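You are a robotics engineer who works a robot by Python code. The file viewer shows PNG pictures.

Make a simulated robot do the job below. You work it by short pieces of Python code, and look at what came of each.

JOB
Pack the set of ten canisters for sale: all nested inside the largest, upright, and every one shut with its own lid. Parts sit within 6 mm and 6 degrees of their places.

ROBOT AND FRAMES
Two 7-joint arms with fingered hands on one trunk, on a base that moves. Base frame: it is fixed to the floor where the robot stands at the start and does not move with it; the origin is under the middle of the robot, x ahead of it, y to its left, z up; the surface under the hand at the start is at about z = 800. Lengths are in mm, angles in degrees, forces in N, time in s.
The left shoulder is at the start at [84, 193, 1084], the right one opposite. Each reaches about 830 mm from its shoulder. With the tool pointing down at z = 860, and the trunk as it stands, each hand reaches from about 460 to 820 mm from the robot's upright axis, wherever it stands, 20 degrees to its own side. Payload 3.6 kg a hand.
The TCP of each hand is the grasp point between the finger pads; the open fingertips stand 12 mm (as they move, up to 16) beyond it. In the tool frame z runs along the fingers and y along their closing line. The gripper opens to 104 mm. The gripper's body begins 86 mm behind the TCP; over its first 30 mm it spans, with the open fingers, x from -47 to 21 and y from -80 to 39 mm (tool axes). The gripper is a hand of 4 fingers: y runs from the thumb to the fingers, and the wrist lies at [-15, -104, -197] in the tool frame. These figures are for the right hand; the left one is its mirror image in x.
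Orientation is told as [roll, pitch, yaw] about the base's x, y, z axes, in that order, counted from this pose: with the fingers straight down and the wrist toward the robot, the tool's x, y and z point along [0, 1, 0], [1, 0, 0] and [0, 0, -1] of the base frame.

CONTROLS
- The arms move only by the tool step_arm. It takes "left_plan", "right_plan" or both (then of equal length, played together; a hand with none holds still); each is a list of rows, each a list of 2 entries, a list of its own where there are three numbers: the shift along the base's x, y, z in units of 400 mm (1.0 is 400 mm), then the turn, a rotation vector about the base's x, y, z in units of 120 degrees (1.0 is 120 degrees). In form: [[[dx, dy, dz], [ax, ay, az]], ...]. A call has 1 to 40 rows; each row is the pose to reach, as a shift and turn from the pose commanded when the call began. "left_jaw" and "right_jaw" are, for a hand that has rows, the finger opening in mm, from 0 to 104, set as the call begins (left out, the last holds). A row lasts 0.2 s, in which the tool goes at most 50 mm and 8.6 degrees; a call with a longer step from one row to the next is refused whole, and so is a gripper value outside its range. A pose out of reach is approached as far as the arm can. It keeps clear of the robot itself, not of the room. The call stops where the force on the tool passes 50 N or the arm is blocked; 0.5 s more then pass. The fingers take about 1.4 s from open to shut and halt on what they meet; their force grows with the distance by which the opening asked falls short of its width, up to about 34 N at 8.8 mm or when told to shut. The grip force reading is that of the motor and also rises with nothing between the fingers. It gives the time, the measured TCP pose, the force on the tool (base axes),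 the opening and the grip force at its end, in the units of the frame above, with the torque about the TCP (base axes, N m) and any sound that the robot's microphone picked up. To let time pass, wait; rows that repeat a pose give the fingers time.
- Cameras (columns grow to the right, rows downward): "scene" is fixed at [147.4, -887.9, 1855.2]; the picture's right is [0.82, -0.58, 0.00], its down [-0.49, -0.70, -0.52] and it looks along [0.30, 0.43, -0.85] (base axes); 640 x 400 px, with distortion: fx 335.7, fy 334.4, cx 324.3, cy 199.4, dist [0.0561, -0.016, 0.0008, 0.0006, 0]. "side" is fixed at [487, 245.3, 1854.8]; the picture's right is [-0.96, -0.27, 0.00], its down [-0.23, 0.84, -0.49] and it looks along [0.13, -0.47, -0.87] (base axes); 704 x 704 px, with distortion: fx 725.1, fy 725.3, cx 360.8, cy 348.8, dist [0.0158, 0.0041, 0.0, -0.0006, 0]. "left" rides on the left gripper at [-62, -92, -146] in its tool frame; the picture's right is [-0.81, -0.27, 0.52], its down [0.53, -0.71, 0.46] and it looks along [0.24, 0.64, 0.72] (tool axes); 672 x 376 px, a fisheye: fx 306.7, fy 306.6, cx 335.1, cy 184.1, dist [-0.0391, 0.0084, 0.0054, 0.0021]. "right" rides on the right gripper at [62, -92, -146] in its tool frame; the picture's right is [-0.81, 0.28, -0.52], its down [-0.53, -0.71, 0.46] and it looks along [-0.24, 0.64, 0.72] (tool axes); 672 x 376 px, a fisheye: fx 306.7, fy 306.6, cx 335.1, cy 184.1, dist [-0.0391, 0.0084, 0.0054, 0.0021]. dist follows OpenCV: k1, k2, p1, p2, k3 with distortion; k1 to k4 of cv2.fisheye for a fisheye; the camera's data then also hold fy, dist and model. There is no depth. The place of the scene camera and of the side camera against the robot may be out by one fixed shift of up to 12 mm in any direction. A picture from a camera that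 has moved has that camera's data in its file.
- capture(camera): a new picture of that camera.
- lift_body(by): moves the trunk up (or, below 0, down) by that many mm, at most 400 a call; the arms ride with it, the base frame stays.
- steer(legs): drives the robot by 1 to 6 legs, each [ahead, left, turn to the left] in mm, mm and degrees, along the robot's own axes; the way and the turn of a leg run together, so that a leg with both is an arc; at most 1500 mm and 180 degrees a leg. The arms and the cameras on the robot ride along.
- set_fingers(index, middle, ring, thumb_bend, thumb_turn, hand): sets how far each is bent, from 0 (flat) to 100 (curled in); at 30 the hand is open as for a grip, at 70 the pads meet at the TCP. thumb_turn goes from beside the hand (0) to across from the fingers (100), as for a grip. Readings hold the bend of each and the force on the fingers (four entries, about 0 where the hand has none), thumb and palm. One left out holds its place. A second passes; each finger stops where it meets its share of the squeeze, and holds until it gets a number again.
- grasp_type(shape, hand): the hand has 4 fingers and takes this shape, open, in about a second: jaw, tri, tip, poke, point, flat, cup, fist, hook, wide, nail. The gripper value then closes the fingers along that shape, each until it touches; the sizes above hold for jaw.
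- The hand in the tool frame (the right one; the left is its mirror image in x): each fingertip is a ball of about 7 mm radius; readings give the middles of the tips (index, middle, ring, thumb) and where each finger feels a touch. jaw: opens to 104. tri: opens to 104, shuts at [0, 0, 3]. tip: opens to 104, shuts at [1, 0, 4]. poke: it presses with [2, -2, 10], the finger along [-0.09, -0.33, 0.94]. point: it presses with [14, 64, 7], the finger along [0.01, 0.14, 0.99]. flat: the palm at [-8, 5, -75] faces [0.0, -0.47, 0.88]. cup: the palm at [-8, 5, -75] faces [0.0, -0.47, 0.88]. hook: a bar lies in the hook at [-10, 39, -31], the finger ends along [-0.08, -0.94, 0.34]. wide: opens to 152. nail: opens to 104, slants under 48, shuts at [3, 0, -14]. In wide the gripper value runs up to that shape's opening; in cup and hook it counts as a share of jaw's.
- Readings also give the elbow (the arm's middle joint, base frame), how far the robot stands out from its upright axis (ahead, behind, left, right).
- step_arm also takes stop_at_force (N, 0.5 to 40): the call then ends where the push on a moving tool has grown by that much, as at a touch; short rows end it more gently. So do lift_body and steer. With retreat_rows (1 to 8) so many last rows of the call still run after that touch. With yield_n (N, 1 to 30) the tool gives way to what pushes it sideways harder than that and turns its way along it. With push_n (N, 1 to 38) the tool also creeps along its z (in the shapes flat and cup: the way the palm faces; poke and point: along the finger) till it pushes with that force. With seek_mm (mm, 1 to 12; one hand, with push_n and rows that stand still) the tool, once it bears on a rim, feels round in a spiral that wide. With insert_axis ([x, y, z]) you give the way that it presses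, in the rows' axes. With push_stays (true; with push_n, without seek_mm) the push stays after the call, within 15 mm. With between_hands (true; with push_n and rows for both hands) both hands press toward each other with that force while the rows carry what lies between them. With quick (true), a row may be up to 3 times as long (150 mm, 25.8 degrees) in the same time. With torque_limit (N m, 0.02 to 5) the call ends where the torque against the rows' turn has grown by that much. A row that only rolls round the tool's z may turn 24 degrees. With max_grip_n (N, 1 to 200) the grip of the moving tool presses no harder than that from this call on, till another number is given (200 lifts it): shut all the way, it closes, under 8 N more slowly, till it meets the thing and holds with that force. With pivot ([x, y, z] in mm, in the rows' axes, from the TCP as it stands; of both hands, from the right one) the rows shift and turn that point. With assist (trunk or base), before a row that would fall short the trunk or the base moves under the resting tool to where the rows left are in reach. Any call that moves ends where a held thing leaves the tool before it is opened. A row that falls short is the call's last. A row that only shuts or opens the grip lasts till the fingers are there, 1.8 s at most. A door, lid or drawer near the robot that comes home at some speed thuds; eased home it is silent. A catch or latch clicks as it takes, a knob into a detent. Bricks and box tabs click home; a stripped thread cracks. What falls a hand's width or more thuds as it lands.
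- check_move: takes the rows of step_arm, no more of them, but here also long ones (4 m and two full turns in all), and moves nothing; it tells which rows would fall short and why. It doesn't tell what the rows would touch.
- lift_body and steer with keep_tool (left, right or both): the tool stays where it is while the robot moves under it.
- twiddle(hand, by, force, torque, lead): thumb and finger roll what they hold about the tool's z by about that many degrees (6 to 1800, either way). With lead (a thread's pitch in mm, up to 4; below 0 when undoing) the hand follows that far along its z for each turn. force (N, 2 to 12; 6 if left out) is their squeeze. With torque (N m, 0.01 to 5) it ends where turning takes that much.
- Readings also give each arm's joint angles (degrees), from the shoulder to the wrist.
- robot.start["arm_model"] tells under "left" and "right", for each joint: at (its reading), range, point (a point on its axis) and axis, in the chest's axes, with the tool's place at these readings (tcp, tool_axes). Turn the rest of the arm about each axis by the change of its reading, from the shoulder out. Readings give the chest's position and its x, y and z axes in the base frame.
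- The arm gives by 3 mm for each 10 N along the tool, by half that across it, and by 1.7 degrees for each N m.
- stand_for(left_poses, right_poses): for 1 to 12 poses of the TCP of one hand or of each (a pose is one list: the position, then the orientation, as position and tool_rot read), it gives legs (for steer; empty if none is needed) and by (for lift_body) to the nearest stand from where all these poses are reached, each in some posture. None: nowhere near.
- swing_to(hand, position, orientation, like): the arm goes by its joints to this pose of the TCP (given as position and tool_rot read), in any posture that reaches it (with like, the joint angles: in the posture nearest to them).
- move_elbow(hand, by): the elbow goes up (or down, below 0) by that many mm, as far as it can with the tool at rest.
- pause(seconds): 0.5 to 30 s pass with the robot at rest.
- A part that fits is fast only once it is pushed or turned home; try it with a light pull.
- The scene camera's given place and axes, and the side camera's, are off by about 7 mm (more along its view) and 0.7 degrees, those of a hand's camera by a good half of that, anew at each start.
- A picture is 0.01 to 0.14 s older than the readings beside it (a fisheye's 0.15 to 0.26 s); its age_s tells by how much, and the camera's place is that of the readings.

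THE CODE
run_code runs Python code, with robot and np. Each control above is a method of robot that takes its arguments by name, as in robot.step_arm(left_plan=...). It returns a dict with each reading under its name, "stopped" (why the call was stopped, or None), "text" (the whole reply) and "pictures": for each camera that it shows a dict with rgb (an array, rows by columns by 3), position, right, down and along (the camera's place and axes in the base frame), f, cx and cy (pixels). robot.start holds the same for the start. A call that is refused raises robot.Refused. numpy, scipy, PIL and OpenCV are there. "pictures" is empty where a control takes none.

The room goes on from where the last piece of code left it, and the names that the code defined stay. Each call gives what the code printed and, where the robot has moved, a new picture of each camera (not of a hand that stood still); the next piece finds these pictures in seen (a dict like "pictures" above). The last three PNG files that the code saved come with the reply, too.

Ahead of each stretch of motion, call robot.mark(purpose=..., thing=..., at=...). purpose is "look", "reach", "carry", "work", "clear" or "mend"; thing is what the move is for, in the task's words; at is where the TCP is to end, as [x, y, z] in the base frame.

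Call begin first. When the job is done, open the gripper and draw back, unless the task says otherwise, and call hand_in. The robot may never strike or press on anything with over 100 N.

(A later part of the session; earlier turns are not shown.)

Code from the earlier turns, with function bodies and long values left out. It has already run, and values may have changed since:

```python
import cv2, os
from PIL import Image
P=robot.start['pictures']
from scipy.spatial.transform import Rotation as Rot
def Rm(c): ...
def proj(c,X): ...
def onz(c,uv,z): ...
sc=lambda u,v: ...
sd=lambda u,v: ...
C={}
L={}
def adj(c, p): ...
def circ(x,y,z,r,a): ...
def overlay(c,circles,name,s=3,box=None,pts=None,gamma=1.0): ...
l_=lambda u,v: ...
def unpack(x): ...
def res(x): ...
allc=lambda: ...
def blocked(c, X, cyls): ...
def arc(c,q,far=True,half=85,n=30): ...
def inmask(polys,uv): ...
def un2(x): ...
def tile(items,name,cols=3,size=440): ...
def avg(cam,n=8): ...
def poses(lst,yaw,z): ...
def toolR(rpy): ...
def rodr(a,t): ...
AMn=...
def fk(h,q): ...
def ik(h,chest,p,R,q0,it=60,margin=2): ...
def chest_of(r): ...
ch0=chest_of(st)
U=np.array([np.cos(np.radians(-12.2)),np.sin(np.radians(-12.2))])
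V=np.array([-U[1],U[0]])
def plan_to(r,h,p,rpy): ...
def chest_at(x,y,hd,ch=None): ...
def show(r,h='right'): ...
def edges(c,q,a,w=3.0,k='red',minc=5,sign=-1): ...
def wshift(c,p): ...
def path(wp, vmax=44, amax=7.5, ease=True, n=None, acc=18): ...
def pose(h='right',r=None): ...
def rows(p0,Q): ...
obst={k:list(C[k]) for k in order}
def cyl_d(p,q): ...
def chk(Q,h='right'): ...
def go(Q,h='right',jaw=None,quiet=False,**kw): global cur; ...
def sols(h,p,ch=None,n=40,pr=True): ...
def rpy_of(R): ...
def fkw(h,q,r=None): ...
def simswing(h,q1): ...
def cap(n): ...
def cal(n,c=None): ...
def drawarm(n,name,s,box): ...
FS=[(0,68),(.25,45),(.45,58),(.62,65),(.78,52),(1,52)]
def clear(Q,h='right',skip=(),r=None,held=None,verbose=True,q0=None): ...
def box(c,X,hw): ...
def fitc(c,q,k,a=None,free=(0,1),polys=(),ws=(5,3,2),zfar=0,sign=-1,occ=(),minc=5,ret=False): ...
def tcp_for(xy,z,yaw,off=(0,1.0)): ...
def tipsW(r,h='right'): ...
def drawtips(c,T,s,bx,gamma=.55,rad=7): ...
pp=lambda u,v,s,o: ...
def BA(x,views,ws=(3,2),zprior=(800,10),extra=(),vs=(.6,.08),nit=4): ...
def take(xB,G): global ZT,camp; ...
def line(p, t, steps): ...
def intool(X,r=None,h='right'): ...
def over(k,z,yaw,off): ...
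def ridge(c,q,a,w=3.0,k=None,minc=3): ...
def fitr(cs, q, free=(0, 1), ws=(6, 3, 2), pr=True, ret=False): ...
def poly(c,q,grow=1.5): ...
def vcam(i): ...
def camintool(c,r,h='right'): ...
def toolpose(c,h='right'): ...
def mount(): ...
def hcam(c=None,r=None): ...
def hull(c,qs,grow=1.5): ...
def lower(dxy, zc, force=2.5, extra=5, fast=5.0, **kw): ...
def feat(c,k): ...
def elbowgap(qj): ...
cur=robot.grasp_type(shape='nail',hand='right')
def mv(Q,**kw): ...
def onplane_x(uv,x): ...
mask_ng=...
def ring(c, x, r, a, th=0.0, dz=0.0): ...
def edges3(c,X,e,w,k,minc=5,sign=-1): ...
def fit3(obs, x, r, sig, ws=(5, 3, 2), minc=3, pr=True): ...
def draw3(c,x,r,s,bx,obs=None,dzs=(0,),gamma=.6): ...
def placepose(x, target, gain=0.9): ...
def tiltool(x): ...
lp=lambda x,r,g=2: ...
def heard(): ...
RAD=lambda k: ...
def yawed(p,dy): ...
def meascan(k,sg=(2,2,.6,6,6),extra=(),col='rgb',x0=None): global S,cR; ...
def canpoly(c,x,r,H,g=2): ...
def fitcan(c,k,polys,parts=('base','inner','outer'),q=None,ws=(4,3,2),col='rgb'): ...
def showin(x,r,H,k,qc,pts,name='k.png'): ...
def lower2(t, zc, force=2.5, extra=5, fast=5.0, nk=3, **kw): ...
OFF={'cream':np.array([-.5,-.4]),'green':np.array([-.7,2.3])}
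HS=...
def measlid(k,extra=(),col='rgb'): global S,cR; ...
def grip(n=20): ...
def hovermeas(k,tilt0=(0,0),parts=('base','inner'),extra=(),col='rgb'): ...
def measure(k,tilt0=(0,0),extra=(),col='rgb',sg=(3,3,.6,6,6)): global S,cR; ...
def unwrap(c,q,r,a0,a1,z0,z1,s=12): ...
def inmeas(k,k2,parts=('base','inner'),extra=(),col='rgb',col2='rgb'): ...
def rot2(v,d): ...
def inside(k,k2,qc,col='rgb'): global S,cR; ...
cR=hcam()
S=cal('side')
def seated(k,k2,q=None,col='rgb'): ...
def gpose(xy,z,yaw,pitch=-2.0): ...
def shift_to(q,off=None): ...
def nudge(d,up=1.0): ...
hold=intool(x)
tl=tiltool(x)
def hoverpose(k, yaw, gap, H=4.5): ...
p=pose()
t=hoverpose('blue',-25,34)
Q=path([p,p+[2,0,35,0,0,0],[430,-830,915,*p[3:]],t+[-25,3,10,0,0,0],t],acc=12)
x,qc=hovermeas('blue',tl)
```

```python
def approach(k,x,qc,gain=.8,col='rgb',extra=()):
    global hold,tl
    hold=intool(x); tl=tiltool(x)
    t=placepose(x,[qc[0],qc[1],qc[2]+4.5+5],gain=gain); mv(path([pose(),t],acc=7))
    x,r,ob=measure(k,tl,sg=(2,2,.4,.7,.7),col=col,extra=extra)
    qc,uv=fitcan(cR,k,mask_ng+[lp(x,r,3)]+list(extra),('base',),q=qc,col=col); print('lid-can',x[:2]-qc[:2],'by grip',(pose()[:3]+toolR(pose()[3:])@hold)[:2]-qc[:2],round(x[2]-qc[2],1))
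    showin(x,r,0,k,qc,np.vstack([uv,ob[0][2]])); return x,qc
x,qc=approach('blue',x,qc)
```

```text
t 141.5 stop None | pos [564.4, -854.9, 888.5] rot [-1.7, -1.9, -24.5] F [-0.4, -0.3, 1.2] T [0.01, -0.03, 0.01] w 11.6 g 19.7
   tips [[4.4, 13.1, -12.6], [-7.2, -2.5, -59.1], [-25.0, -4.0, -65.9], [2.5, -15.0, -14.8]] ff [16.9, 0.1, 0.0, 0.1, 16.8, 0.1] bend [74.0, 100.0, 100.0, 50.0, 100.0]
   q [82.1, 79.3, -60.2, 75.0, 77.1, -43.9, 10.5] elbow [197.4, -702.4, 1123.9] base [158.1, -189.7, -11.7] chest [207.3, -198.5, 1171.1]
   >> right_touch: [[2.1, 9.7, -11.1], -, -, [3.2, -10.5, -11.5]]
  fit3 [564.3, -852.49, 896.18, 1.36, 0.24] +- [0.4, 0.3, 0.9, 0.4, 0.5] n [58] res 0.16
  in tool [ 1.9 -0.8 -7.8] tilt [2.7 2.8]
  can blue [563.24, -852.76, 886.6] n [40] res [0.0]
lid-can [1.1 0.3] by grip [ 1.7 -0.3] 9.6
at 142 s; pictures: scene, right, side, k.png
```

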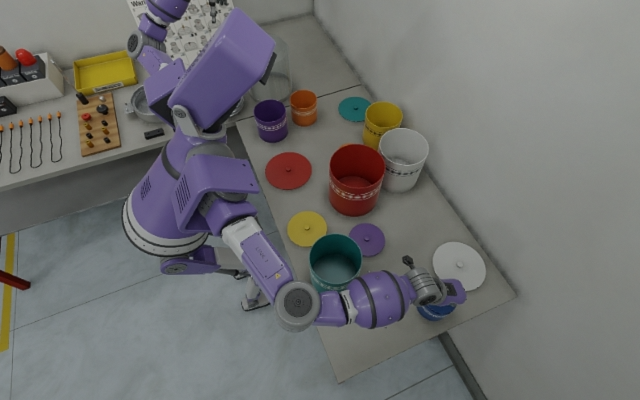

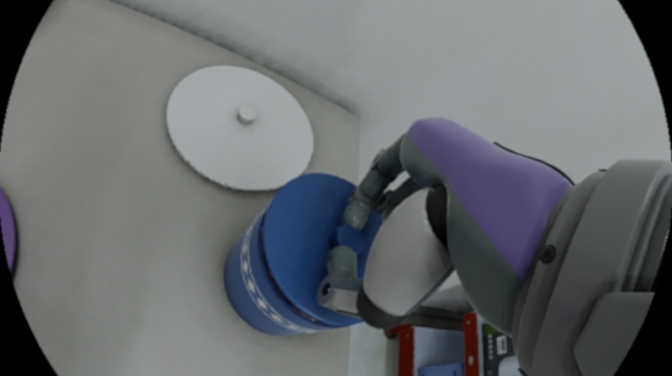

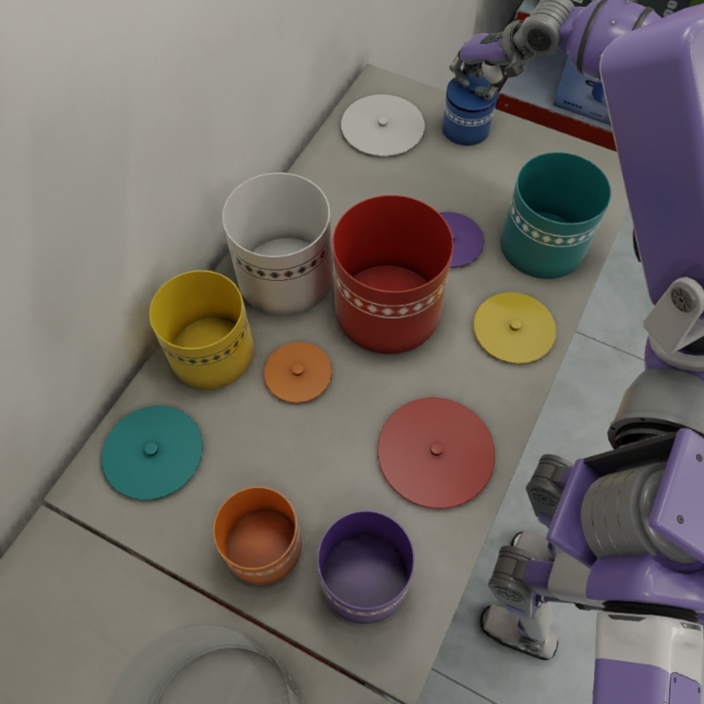

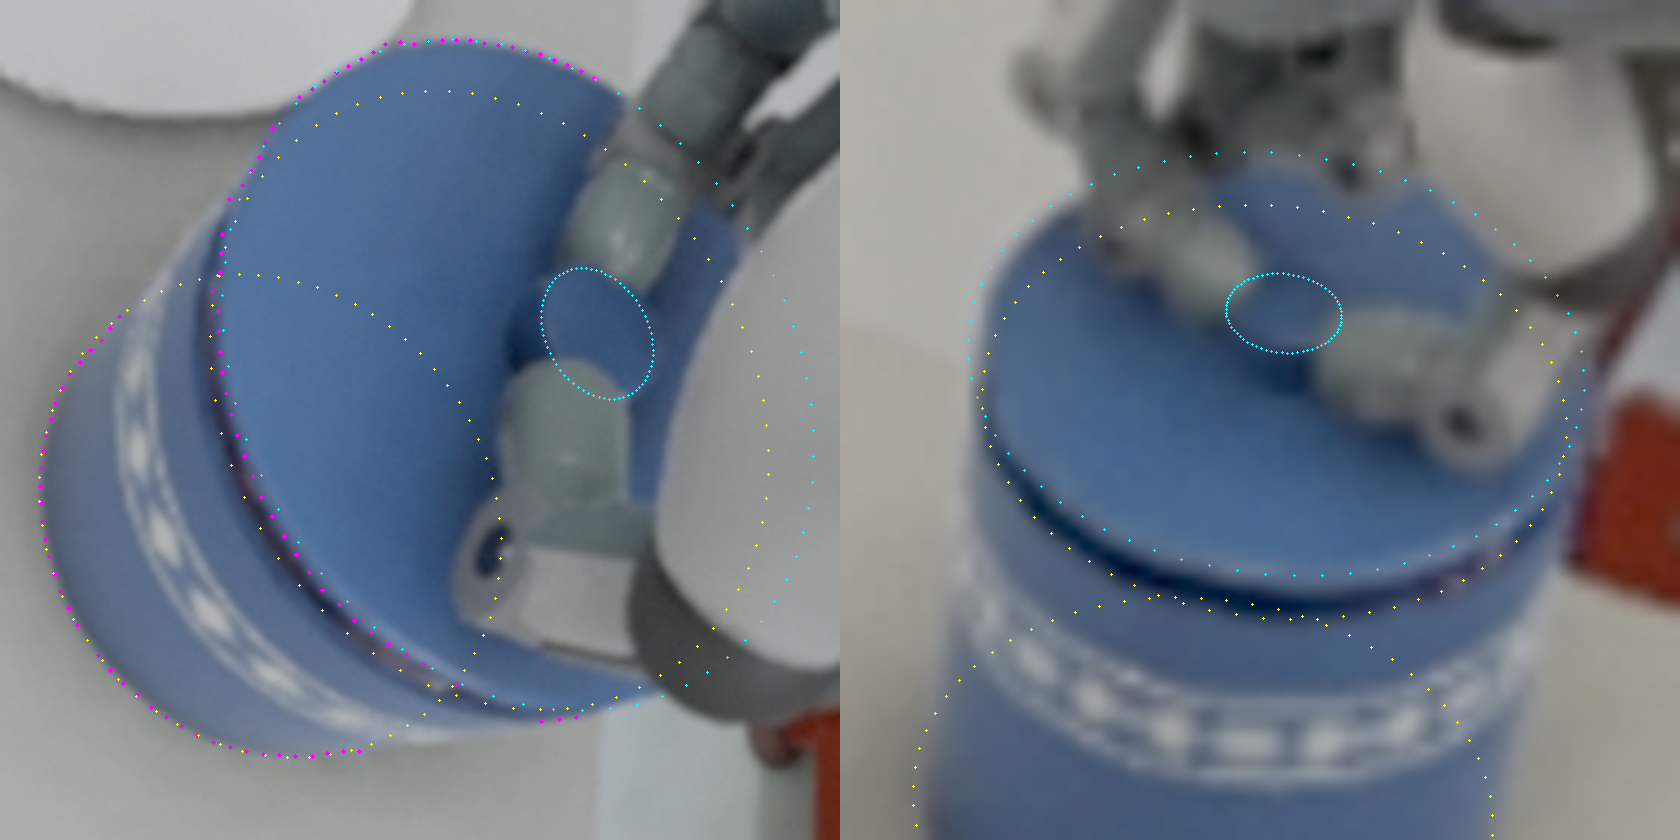

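```python
def seton(k,d,push=22):
    global cR,S
    lower(d,C[k][2]+3+hold[2],force=3); print('  lid top over rim at touch',round(pose()[2]-hold[2]-C[k][2],1))
    robot.mark(purpose='work',thing='press the %s lid home'%k,at=[float(a) for a in pose()[:3]-[0,0,2]])
    p=pose(); go([p]*5,push_n=push); look(k); return any('snap' in l for l in heard())
def look(k):
    global cR,S
    cR=hcam(); S=cal('side'); q=np.r_[C[k][:2],C[k][2]-12]; ims=[]
    for c in(cR,S):
        X=np.vstack([proj(c,circ(*C[k][:2],z,RAD(k),np.linspace(0,6.3,20))) for z in(C[k][2]+3,C[k][2]-30)]); lo=np.maximum(X.min(0)-6,0); w=int(max(X.max(0)+6-lo))
        ims.append(cv2.resize(overlay(c,[],None,840/w,(int(lo[0]),int(lo[1]),int(lo[0])+w,int(lo[1])+w),gamma=.7),(840,840)))
    Image.fromarray(np.hstack(ims)).save('k.png')
print(seton('blue',[-1.4,0]))
```

```text
t 143.7 stop stopped in row 8 (right hand): the force on the tool changed by as much as was asked; the commanded pose now lies on the row's line, as far along as the tool got | pos [562.5, -855.3, 882.2] rot [-1.7, -2.1, -24.8] F [0.1, 0.3, 0.2] T [0.01, 0.03, -0.04] w 11.5 g 20.0
   tips [[4.4, 13.1, -12.6], [-7.2, -2.5, -59.1], [-25.0, -4.0, -65.9], [2.5, -15.0, -14.8]] ff [17.8, 0.0, 0.1, 0.1, 17.9, 0.0] bend [74.0, 100.0, 100.0, 50.0, 100.0]
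   q [83.7, 79.1, -63.8, 74.2, 77.8, -42.1, 10.4] elbow [198.0, -701.4, 1124.6] base [158.1, -189.7, -11.7] chest [207.1, -198.7, 1173.7]
   >> right_touch: [[2.7, 8.9, -11.0], -, -, [3.8, -9.7, -12.2]]
  lid top over rim at touch 2.3
t 144.9 stop None | pos [562.3, -856.6, 880.0] rot [-1.6, -2.7, -24.8] F [-4.2, 0.8, 19.9] T [0.1, 0.04, 0.0] w 13.4 g 19.3
   tips [[4.7, 13.2, -13.9], [-7.2, -2.5, -59.1], [-25.0, -4.0, -65.9], [2.8, -15.0, -16.0]] ff [26.9, 0.0, 0.0, 0.0, 36.6, 0.0] bend [74.0, 100.0, 100.0, 50.0, 100.0]
   q [82.9, 78.9, -63.7, 73.7, 78.1, -40.7, 10.3] elbow [195.1, -702.9, 1127.7] base [158.0, -189.7, -11.7] chest [205.7, -196.4, 1172.5]
   >> left_mean force: [-0.11, 0.13, -0.05]
   >> right_mean force: [-2.68, 1.24, 13.54]
   >> right_touch: [[3.3, 9.9, -10.1], -, -, [2.1, -12.1, -9.9]]
   >> heard: snap
True
at 145 s; pictures: scene, right, side, k.png
```

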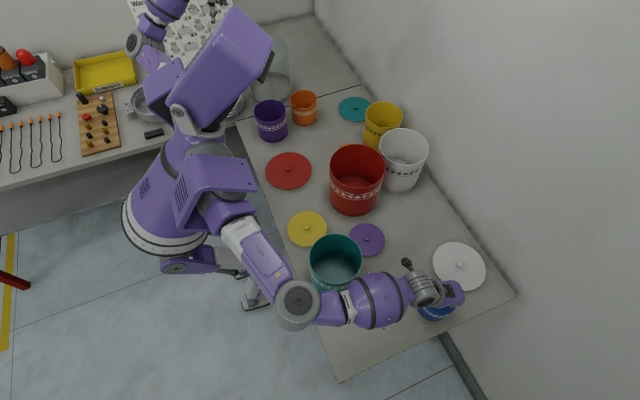

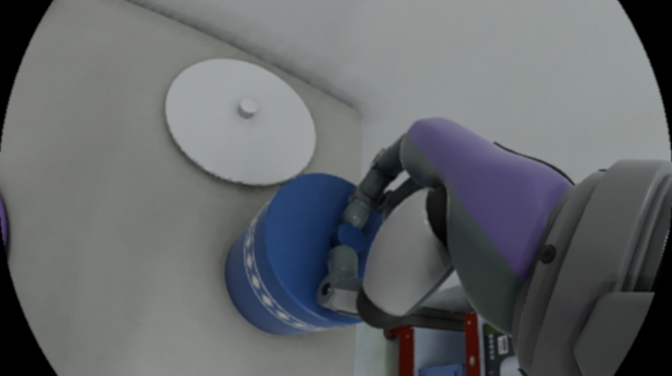

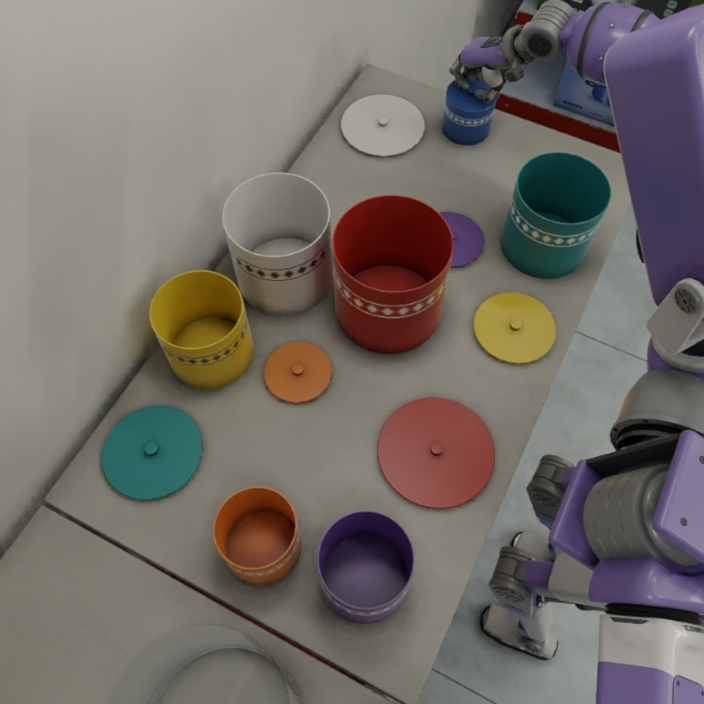

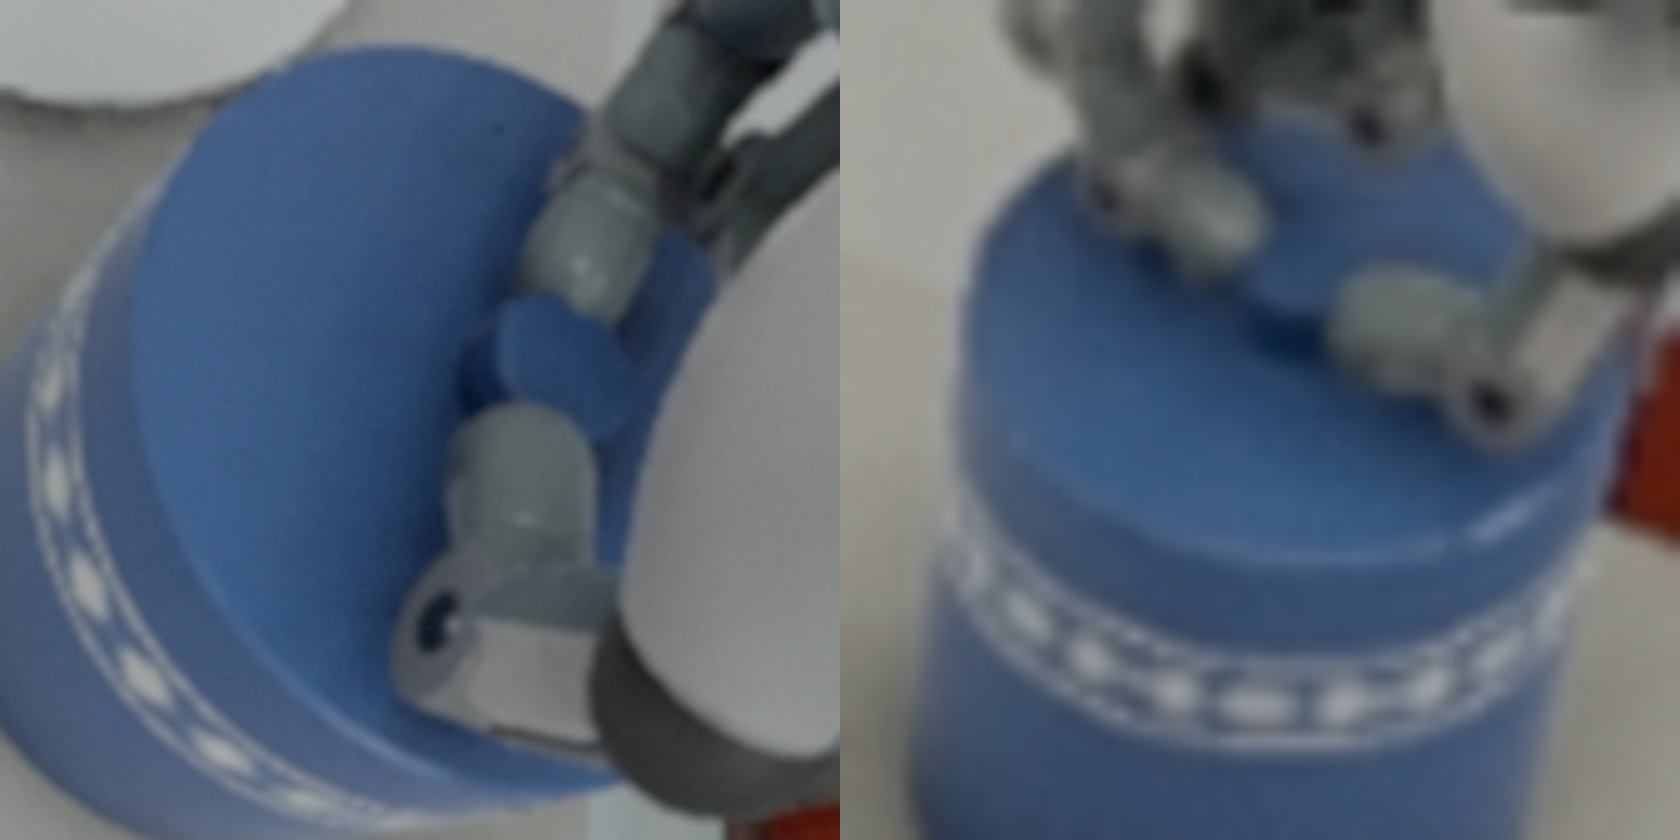

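```python
p=pose(); Hb=C['blue'][2]-ZT+2.3
for dy in (35,50,65):
    t=np.r_[C['orange'][0],C['orange'][1],C['orange'][2]+Hb-7+24,yawed(p,dy)]
    Q=path([p,p+[0,0,60,0,0,0],[600,-720,1075,*yawed(p,dy*.15)],[640,-480,1100,*yawed(p,dy*.45)],[665,-200,1100,*yawed(p,dy*.8)],t+[-2,-30,50,0,0,0],t],acc=10)
    obst.pop('blue',None); print(dy); clear(Q,held=(49,80)); Q2=np.vstack([Q,[t-[0,0,60,0,0,0],t-[0,0,120,0,0,0]]]); chk(Q2); clear(Q2,skip=['orange'])
Sc=cal('scene',P['scene'])
for nm,uv in(('corner',(315,13)),('wall base',(68,68)),('poster foot',(243,57)),('poster foot2',(183,71)),('counter front',(0,192)),('box',(62,97))):
    X=onz(Sc,uv,ZT)[0]; print(nm,X,np.round([X[:2]@U,X[:2]@V]))
for z in(1000,1050,1100,1150):
    X=onz(Sc,(128,0),z)[0]; print('poster top?',z,np.round([X[:2]@U,X[:2]@V]))
```

```text
35
rows 29 ikerr 51.8 {'hand': (108, 'orange', 28), 'fore': (105, 'teal', 0), 'upper': (147, 'teal', 12), 'held': (22, 'orange', 28)} q [ 138.  -23. -106.   68.   77.  -64.   81.] elbow [ 483. -300. 1184.]
check: right hand would fall short: row 26, 27, 28, 29, 30, 31 (row 26: the arm would meet the robot's body; short by 29.0 mm and 0.0 degrees; no clear posture reaches the last pose from here; it does with the base 71.0 mm ahead and 71.0 to the left; it does with the tool turned by [15.0, 3.0, 1.0] degrees about the base axes; with assist the robot looks for a place from which the rows are in reach)
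rows 31 ikerr 67.0 {'fore': (74, 'red', 29), 'upper': (121, 'red', 29), 'hand': (37, 'purple', 30)} q [ 99. -23. -86.  61.  33. -80.  70.] elbow [ 482. -300. 1131.]
50
rows 29 ikerr 6.7 {'hand': (108, 'orange', 28), 'fore': (105, 'teal', 0), 'upper': (146, 'teal', 12), 'held': (22, 'orange', 28)} q [128. -23. -94.  64.  67. -64.  59.] elbow [ 483. -300. 1180.]
check: right hand would fall short: row 27, 28, 29, 30, 31 (row 27: the arm would meet the robot's body; short by 11.0 mm and 0.0 degrees; no clear posture reaches the last pose from here; it does with the base 71.0 mm ahead and 71.0 to the left; it does with the tool turned by [14.0, 6.0, 1.0] degrees about the base axes; with assist the robot looks for a place from which the rows are in reach)
rows 31 ikerr 15.1 {'fore': (75, 'red', 30), 'upper': (123, 'red', 30), 'hand': (40, 'purple', 30)} q [ 98. -23. -84.  62.  36. -68.  53.] elbow [ 479. -299. 1110.]
65
rows 29 ikerr 0.3 {'hand': (102, 'jar', 28), 'fore': (104, 'red', 28), 'upper': (141, 'red', 28), 'held': (22, 'orange', 28)} q [114. -22. -76.  64.  56. -68.  33.] elbow [ 485. -306. 1146.]
check: every row is in reach
rows 31 ikerr 0.3 {'fore': (53, 'red', 30), 'upper': (108, 'red', 30), 'hand': (46, 'purple', 30)} q [102. -21. -86.  61.  48. -58.  36.] elbow [ 475. -306. 1084.]
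corner [1156.9  652.   803.6] [993. 882.]
wall base [-52.8 911.6 803.6] [-244.  880.]
poster foot [655.4 540.7 803.6] [526. 667.]
poster foot2 [373.8 604.5 803.6] [238. 670.]
counter front [-424.5  333.   803.6] [-485.  236.]
box [-124.6  725.9  803.6] [-275.  683.]
poster top? 1000 [123. 961.]
poster top? 1050 [135. 856.]
poster top? 1100 [146. 751.]
poster top? 1150 [158. 646.]
at 145 s; pictures: scene, side
```

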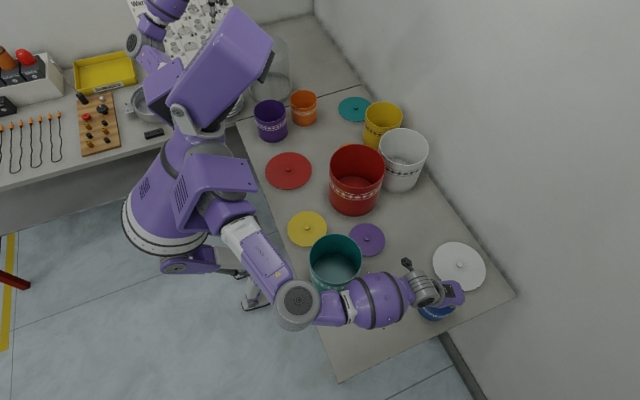

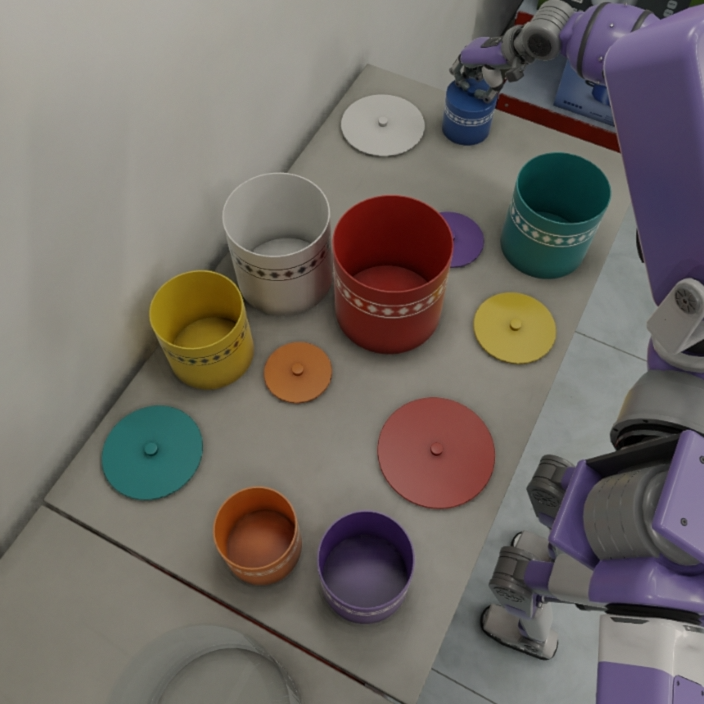

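```python
print(pose())
print('C',C); print('L',L); print('hold',hold,'tl',tl); print('OFF',OFF)
print('obst',obst)
print(cur['text'])
```

```text
[ 562.3 -856.6  880.    -1.6   -2.7  -24.8]
C {'red': [np.float64(607.5174351800162), np.float64(-403.312773270456), np.float64(988.2259498097699), np.float64(89.50429897884256)], 'white': [np.float64(798.9779069770563), np.float64(-420.4356677085179), np.float64(971.2876886486589), np.float64(82.49465634187035)], 'teal': [np.float64(372.04190976672686), np.float64(-609.8063628390886), np.float64(954.3494274875479), np.float64(75.48501370489815)], 'yellow': [np.float64(866.0057190831799), np.float64(-242.2697496764598), np.float64(937.4111663264368), np.float64(68.47537106792595)], 'purple': [np.float64(528.3039696953683), np.float64(39.726976831515785), np.float64(920.472905165326), np.float64(61.465728430953746)], 'orange': [np.float64(680.4397316949663), np.float64(35.48812335262984), np.float64(903.5346440042149), np.float64(54.45608579398154)], 'blue': [np.float64(563.0195617188951), np.float64(-853.436266010702), np.float64(886.5963828431039), np.float64(47.44644315700934)], 'pink': [728.2, -106.8, np.float64(869.658121681993), np.float64(40.43680052003714)], 'green': [685.0, -624.0, np.float64(852.719860520882), np.float64(33.427157883064936)], 'cream': [517.4, -697.4, np.float64(835.781599359771), np.float64(26.417515246092734)]}
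L {'red': [np.float64(471.85366669959325), np.float64(-170.0993264399154), np.float64(807.8581989098741), np.float64(89.91029774188577)], 'white': [np.float64(722.6927049751698), np.float64(-814.2026051513704), np.float64(807.8581989098741), np.float64(82.90065510491357)], 'teal': [np.float64(889.3928558724914), np.float64(-54.381749636665745), np.float64(807.8581989098741), np.float64(75.89101246794137)], 'yellow': [np.float64(391.8338598070937), np.float64(-421.1581103486753), np.float64(807.8581989098741), np.float64(68.88136983096916)], 'purple': [np.float64(535.5996961022408), np.float64(-572.2548131256882), np.float64(807.8581989098741), np.float64(61.87172719399696)], 'orange': [np.float64(717.2117279598507), np.float64(-242.95121365002035), np.float64(807.8581989098741), np.float64(54.86208455702476)], 'blue': [np.float64(367.5529391786664), np.float64(-816.7346923661619), np.float64(807.8581989098741), np.float64(47.852441920052556)], 'pink': [np.float64(798.0876632036882), np.float64(-573.156314217081), np.float64(807.8581989098741), np.float64(40.84279928308035)], 'green': [np.float64(596.7627166344141), np.float64(-76.99612581866248), np.float64(807.8581989098741), np.float64(33.83315664610815)], 'cream': [np.float64(613.9990710016051), np.float64(-173.76777423165527), np.float64(807.5581989098741), np.float64(26.8)]}
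hold [ 1.7 -0.1 -6.7] tl [2.2 2.3]
OFF {'cream': array([-0.6, -0.2]), 'green': array([0.3, 2.4]), 'pink': array([ 2.4, -2.3])}
obst {'orange': [np.float64(680.4397316949663), np.float64(35.48812335262984), np.float64(903.5346440042149), np.float64(54.45608579398154)], 'purple': [np.float64(528.3039696953683), np.float64(39.726976831515785), np.float64(920.472905165326), np.float64(61.465728430953746)], 'yellow': [np.float64(866.0057190831799), np.float64(-242.2697496764598), np.float64(937.4111663264368), np.float64(68.47537106792595)], 'teal': [np.float64(372.04190976672686), np.float64(-609.8063628390886), np.float64(954.3494274875479), np.float64(75.48501370489815)], 'white': [np.float64(798.9779069770563), np.float64(-420.4356677085179), np.float64(971.2876886486589), np.float64(82.49465634187035)], 'red': [np.float64(607.5174351800162), np.float64(-403.312773270456), np.float64(988.2259498097699), np.float64(89.50429897884256)], 'jar': [660, 280, 1020, 110]}
time: 144.9
left_position: [540.0, 377.9, 1134.7]
left_tool_rot: [-0.3, -0.1, 45.0]
left_force: [-1.1, -0.3, -0.1]
left_mean force: [-0.11, 0.13, -0.05]
left_torque: [0.04, 0.04, -0.02]
left_width: 104.0
left_grasp_force: 0.1
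left_shape: jaw
left_bend: [30.0, 30.0, 30.0, 30.0, 97.0]
left_finger forces: [0.1, 0.1, 0.1, 0.0, 0.0, 0.0]
left_fingertips: [[-6.4, 58.1, 2.5], [11.0, 59.0, 3.9], [27.6, 59.9, -0.1], [0.9, -59.1, 1.6]]
left_joint angles: [139.4, 111.6, -68.9, 103.8, 64.5, -103.0, 35.4]
left_elbow: [240.8, 297.7, 1139.8]
right_position: [562.3, -856.6, 880.0]
right_tool_rot: [-1.6, -2.7, -24.8]
right_force: [-4.2, 0.8, 19.9]
right_mean force: [-2.68, 1.24, 13.54]
right_torque: [0.1, 0.04, 0.0]
right_width: 13.4
right_grasp_force: 19.3
right_shape: nail
right_bend: [74.0, 100.0, 100.0, 50.0, 100.0]
right_finger forces: [26.9, 0.0, 0.0, 0.0, 36.6, 0.0]
right_fingertips: [[4.7, 13.2, -13.9], [-7.2, -2.5, -59.1], [-25.0, -4.0, -65.9], [2.8, -15.0, -16.0]]
right_touch: [[3.3, 9.9, -10.1], -, -, [2.1, -12.1, -9.9]]
right_joint angles: [82.9, 78.9, -63.7, 73.7, 78.1, -40.7, 10.3]
right_elbow: [195.1, -702.9, 1127.7]
right joints allow a turn about the tool's z of: [120.0, -50.0]
trunk travel left (down, up): [-397.0, 139.0]
robot x, y, heading: [158.0, -189.7, -11.7]
stands out: [594.0, 260.0, 713.0, 616.0]
chest position: [205.7, -196.4, 1172.5]
chest axes: [[0.8606, -0.1823, -0.4756], [0.2065, 0.9784, -0.0013], [0.4656, -0.097, 0.8797]]
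heard: snap
at 145 s; pictures: none, as the robot has not moved
```

```python
from PIL import Image
for c in ['scene','side','right']:
    r_=robot.capture(camera=c)
    im=r_['pictures'][c]['rgb']
    Image.fromarray(im).resize((im.shape[1]*3//2,im.shape[0]*3//2),Image.LANCZOS).save('/tmp/v_%s.png'%c)
```

```text
at 145 s; pictures: v_scene.png, v_side.png, v_right.png
```

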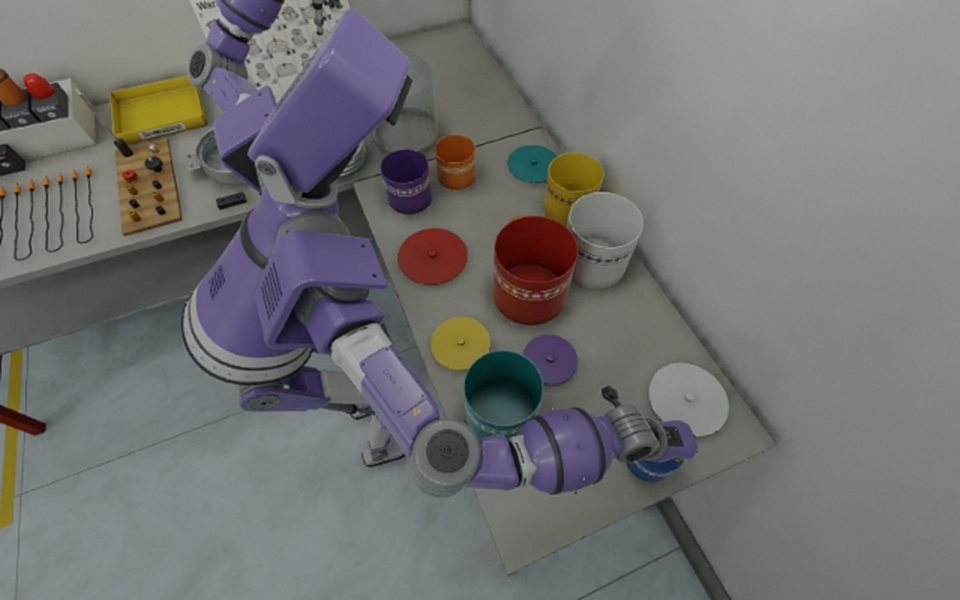

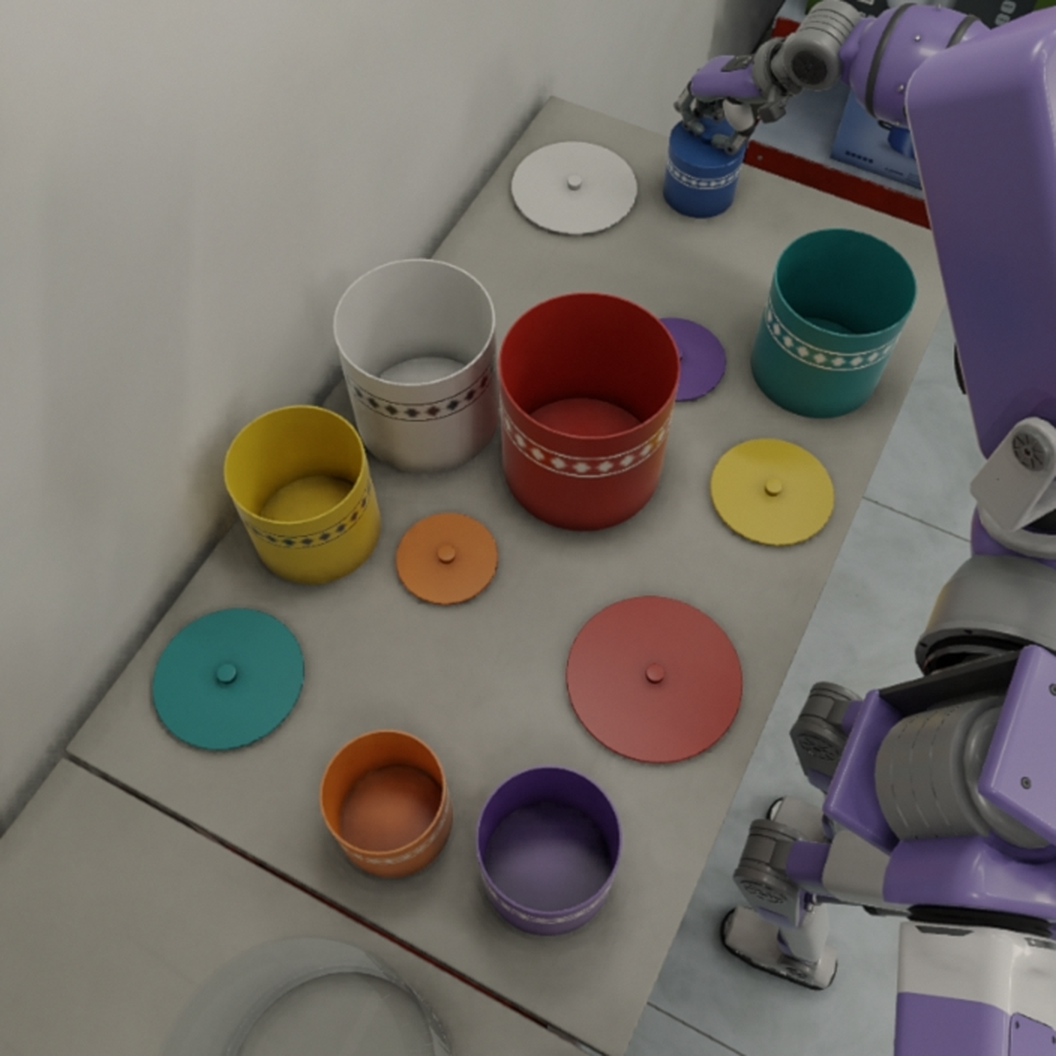

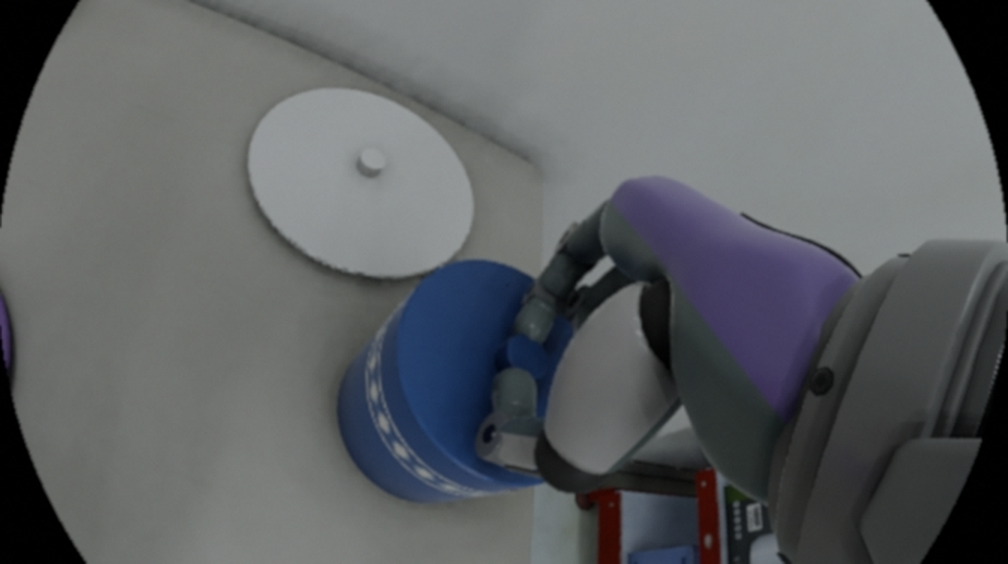

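```python
import time
print('HS',HS,'FS',FS); print('ch0',ch0)
cp,cRm=chest_of(cur); bx,by,bh=cur['robot x, y, heading']; Rz=Rot.from_euler('z',bh,degrees=True).as_matrix()
print('chest in robot',Rz.T@(cp-[bx,by,0]),Rz.T@cRm)
np.set_printoptions(precision=3,suppress=True); print(U,V); print(AMn['right']); np.set_printoptions(precision=1,suppress=True)
```

```text
HS [([2, 0, -20], 14), ([2, 30, -30], 14), ([2, 45, -48], 14), ([2, -38, -26], 11), ([-12, 20, -70], 32), ([0, -35, -60], 22), ([-12, 5, -95], 36), ([-12, -35, -110], 38), ([-15, -71, -153], 42), ([-15, -104, -197], 52), ([62, -95, -152], 20), ([35, -88, -155], 18)] FS [(0, 68), (0.25, 45), (0.45, 58), (0.62, 65), (0.78, 52), (1, 52)]
ch0 (array([  67.5,    0.1, 1095.5]), array([[ 0.8,  0. ,  0.6],
       [ 0. ,  1. ,  0. ],
       [-0.6,  0. ,  0.8]]))
chest in robot [  48.1    3.1 1172.5] [[ 0.9  0.   0.5]
 [-0.   1.  -0. ]
 [-0.5 -0.   0.9]]
[ 0.977 -0.211] [0.211 0.977]
{'at': array([  -1.17,   85.91,   99.3 ,  116.14,  101.72, -115.17,   24.54]), 'rg': array([[ -66.,  170.],
       [ -23.,  147.],
       [-147.,  147.],
       [   2.,  144.],
       [-164.,  164.],
       [-115.,  115.],
       [-172.,  172.]]), 'pt': array([[  20. , -124.6,    0. ],
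       [  20. , -192.6,    0. ],
       [  19.9, -286. ,   -6.7],
       [  15.4, -505.9,    6.6],
       [   1.9, -498.2,  102. ],
       [ -22.8, -424.5,  281.7],
       [  29. , -424.5,  263.4]]), 'ax': array([[ 0.   , -1.   ,  0.   ],
       [-1.   ,  0.   ,  0.02 ],
       [-0.001, -0.997, -0.071],
       [-0.99 ,  0.012, -0.141],
       [-0.126,  0.376,  0.918],
       [ 0.139, -0.909,  0.392],
       [ 0.943,  0.   , -0.334]]), 'tcp': array([ 173.1, -409.5,  174.9]), 'T': array([[-0.   ,  0.834,  0.552],
       [ 1.   ,  0.001, -0.   ],
       [-0.001,  0.552, -0.834]])}
at 145 s; pictures: none, as the robot has not moved
```

```python
def fkb(q,h='right'):
    m=AMn[h]; N=len(q); R=np.tile(np.eye(3),(N,1,1)); t=np.zeros((N,3)); pts=[];axs=[]
    for i in range(7):
        p=R@m['pt'][i]+t; a=R@m['ax'][i]; pts.append(p);axs.append(a)
        Q=Rot.from_rotvec(a*np.radians(q[:,i]-m['at'][i])[:,None]).as_matrix(); R=Q@R; t=np.einsum('nij,nj->ni',Q,t-p)+p
    return R@m['tcp']+t,R@m['T'],np.stack(pts,1),np.stack(axs,1)
def ikb(pc,Rc,q,it=30,margin=8,h='right'):
    rg=AMn[h]['rg']; q=q.copy(); lo=rg[:,0]+margin; hi=rg[:,1]-margin; lo[3]=25
    for i in range(it):
        t,T,pts,axs=fkb(q,h); e=np.c_[pc-t,200*Rot.from_matrix(Rc@T.transpose(0,2,1)).as_rotvec()]
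        J=np.concatenate([np.cross(axs,t[:,None]-pts),200*axs],2).transpose(0,2,1); W=np.ones((len(q),7))
        for k in range(2):
            Jw=J*W[:,None]; dq=np.degrees(W*np.einsum('nji,nj->ni',Jw,np.linalg.solve(Jw@Jw.transpose(0,2,1)+60*np.eye(6),e[...,None])[...,0]))
            W[((q<=lo+1e-6)&(dq<0))|((q>=hi-1e-6)&(dq>0))]=0
        dq*=np.minimum(1,20/np.maximum(np.abs(dq).max(1),1e-9))[:,None]; q=np.clip(q+dq,lo,hi)
    return q,np.linalg.norm(e,axis=1),pts
chR=(Rz.T@(cp-[bx,by,0]),Rz.T@cRm)
def uv2xy(u,v): return u*np.array(U)+v*np.array(V)
def top(k): return C[k][2]+2.3+6.7   # TCP height... lid top +? 
def zt(k): return C[k][2]+2.3-6.7
KP={'org_hi':(*C['orange'][:2],C['orange'][2]+24+zt('blue')-ZT),'org_lo':(*C['orange'][:2],zt('blue')+2.3),
 'olid':(*L['orange'][:2],801.5),'pur_hi':(*C['purple'][:2],C['purple'][2]+24+zt('orange')-ZT),'pur_lo':(*C['purple'][:2],zt('orange')+2.3),
 'plid':(*L['purple'][:2],801.5),'yel_hi':(*C['yellow'][:2],C['yellow'][2]+24+zt('purple')-ZT),'yel_lo':(*C['yellow'][:2],zt('purple')+2.3),
 'ylid':(*L['yellow'][:2],801.5),'tea_hi':(*C['teal'][:2],C['teal'][2]+24+zt('yellow')-ZT),'tea_lo':(*C['teal'][:2],zt('yellow')+2.3),
 'tlid':(*L['teal'][:2],801.5),'whi_hi':(*C['white'][:2],C['white'][2]+24+zt('teal')-ZT),'whi_lo':(*C['white'][:2],zt('teal')+2.3),
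 'wlid':(*L['white'][:2],801.5),'red_hi':(*C['red'][:2],C['red'][2]+24+zt('white')-ZT),'red_lo':(*C['red'][:2],zt('white')+2.3),'rlid':(*L['red'][:2],801.5)}
yaws=np.arange(-60,91,15)
seeds=np.array([[80,20,-40,70,60,-60,10],[100,50,-70,80,80,-60,20],[60,0,0,70,0,-70,0],[120,0,-70,60,90,-60,40.]])
def standtab(u,v,hd,dz=0,pr=True):
    xy=uv2xy(u,v); cp_,cR_=chest_at(xy[0],xy[1],hd,(chR[0]+[0,0,dz],chR[1]))
    P=[];Rs=[];q=[]
    for k,p in KP.items():
        for y in yaws:
            for s in seeds: P.append(cR_.T@(np.array(p)-cp_)); Rs.append(cR_.T@toolR([0,-2,y])); q.append(s)
    q,e,pts=ikb(np.array(P),np.array(Rs),np.array(q)); ok=(e<1.5).reshape(len(KP),len(yaws),-1).any(2)
    res={k:(yaws[o].min(),yaws[o].max()) if o.any() else None for k,o in zip(KP,ok)}
    if pr: print((u,v,hd),' '.join('%s:%s'%(k,'%d..%d'%r if r else '--') for k,r in res.items()))
    return res
t0=time.time()
for st in [(194.5,-152,-11.7),(200,-60,-12),(200,-60,10),(235,10,-12),(235,-60,0),(235,-100,10),(235,-150,10),(235,-20,5),(235,-230,-12)]:
    standtab(*st)
print(time.time()-t0)
```

```text
(194.5, -152, -11.7) org_hi:-- org_lo:-- olid:-60..90 pur_hi:45..90 pur_lo:45..90 plid:-60..90 yel_hi:0..15 yel_lo:-15..15 ylid:75..90 tea_hi:0..90 tea_lo:15..90 tlid:-- whi_hi:-60..45 whi_lo:-60..60 wlid:-45..-45 red_hi:-60..90 red_lo:-60..90 rlid:-45..90
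(200, -60, -12) org_hi:0..90 org_lo:0..90 olid:-60..90 pur_hi:0..90 pur_lo:15..90 plid:-60..90 yel_hi:-45..30 yel_lo:-45..45 ylid:45..90 tea_hi:-60..90 tea_lo:-15..90 tlid:-- whi_hi:-60..45 whi_lo:-60..60 wlid:-- red_hi:-45..90 red_lo:-60..90 rlid:-60..90
(200, -60, 10) org_hi:-60..90 org_lo:-60..90 olid:-60..90 pur_hi:-60..90 pur_lo:-30..90 plid:-60..90 yel_hi:-60..75 yel_lo:-60..75 ylid:45..90 tea_hi:-60..90 tea_lo:-30..90 tlid:-30..45 whi_hi:-60..75 whi_lo:-60..90 wlid:-- red_hi:-15..90 red_lo:15..90 rlid:-60..-60
(235, 10, -12) org_hi:-30..90 org_lo:-30..90 olid:-60..90 pur_hi:-15..90 pur_lo:0..90 plid:-60..90 yel_hi:-60..60 yel_lo:-60..60 ylid:15..90 tea_hi:-60..75 tea_lo:-60..90 tlid:-15..45 whi_hi:-60..45 whi_lo:-60..60 wlid:-- red_hi:-45..90 red_lo:-60..90 rlid:90..90
(235, -60, 0) org_hi:-30..90 org_lo:-30..90 olid:-60..90 pur_hi:-15..90 pur_lo:0..90 plid:-60..90 yel_hi:-60..75 yel_lo:-60..75 ylid:60..90 tea_hi:-45..90 tea_lo:-15..90 tlid:-15..45 whi_hi:-60..75 whi_lo:-60..90 wlid:-60..-45 red_hi:-15..90 red_lo:30..90 rlid:-60..-60
(235, -100, 10) org_hi:-45..90 org_lo:-45..90 olid:-60..90 pur_hi:-30..90 pur_lo:-15..90 plid:-60..90 yel_hi:-60..90 yel_lo:-60..90 ylid:75..90 tea_hi:-30..45 tea_lo:-15..90 tlid:-30..60 whi_hi:-60..90 whi_lo:-60..90 wlid:-60..-15 red_hi:0..90 red_lo:45..90 rlid:-45..-45
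(235, -150, 10) org_hi:-15..90 org_lo:-15..90 olid:-60..90 pur_hi:0..90 pur_lo:0..90 plid:-15..90 yel_hi:-60..90 yel_lo:-60..90 ylid:-- tea_hi:0..60 tea_lo:15..90 tlid:0..45 whi_hi:-60..90 whi_lo:-60..90 wlid:-60..0 red_hi:0..90 red_lo:60..90 rlid:-30..-15
(235, -20, 5) org_hi:-60..90 org_lo:-60..90 olid:-60..90 pur_hi:-45..90 pur_lo:-15..90 plid:-60..90 yel_hi:-60..90 yel_lo:-60..90 ylid:30..90 tea_hi:-60..75 tea_lo:-45..90 tlid:-45..75 whi_hi:-60..75 whi_lo:-60..90 wlid:-- red_hi:-30..90 red_lo:30..90 rlid:--
(235, -230, -12) org_hi:-- org_lo:-- olid:-45..90 pur_hi:-- pur_lo:-- plid:-60..90 yel_hi:-- yel_lo:15..30 ylid:-- tea_hi:45..90 tea_lo:75..90 tlid:-- whi_hi:-60..60 whi_lo:-60..75 wlid:-60..15 red_hi:-45..90 red_lo:-60..90 rlid:-15..90
6.300167560577393
at 145 s; pictures: none, as the robot has not moved
```

```python
p=pose()
robot.mark(purpose='carry',thing='shut blue canister into the orange canister',at=[680.,35.,884.])
mv([p+[0,0,d,0,0,0] for d in (7,14,21,28,32,32,32)])
x,r,H,b,ob=meascan('blue')
X=proj(cR,ring(cR,x,RAD('blue'),np.linspace(0,6.3,20))[0])
Image.fromarray(cR['rgb']).resize((1344,752),Image.LANCZOS).save('k.png'); print(x)
```

```text
t 146.5 stop None | pos [562.4, -857.0, 897.9] rot [-1.8, -2.1, -24.7] F [0.3, -0.2, -2.1] T [-0.03, -0.02, 0.0] w 11.6 g 20.1
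   tips [[3.3, 13.1, -13.4], [-7.2, -2.5, -59.1], [-25.0, -4.0, -65.9], [3.1, -14.5, -15.5]] ff [17.1, 0.0, 0.0, 0.0, 16.9, 0.0] bend [74.0, 100.0, 100.0, 50.0, 100.0]
   q [84.4, 79.9, -62.2, 75.1, 77.9, -44.4, 10.0] elbow [195.6, -700.7, 1129.2] base [158.1, -189.7, -11.7] chest [207.1, -199.2, 1172.6]
   >> left_mean force: [-0.19, -0.05, 0.02]
   >> right_mean force: [-0.25, -0.36, -2.52]
   >> right_touch: [[3.2, 9.0, -12.1], -, -, [3.7, -10.0, -12.8]]
  fit3 [562.74, -854.54, 904.53, 0.45, -0.03] +- [0.1, 0.1, 0.2, 0.1, 0.1] n [51, 49] res 0.12
  in tool [ 2.2 -0.5 -6.7] tilt [2.3 2.2] bottom [ 562.8 -853.9  819.2]
[ 562.7 -854.5  904.5    0.4   -0. ]
at 147 s; pictures: scene, right, side, k.png
```

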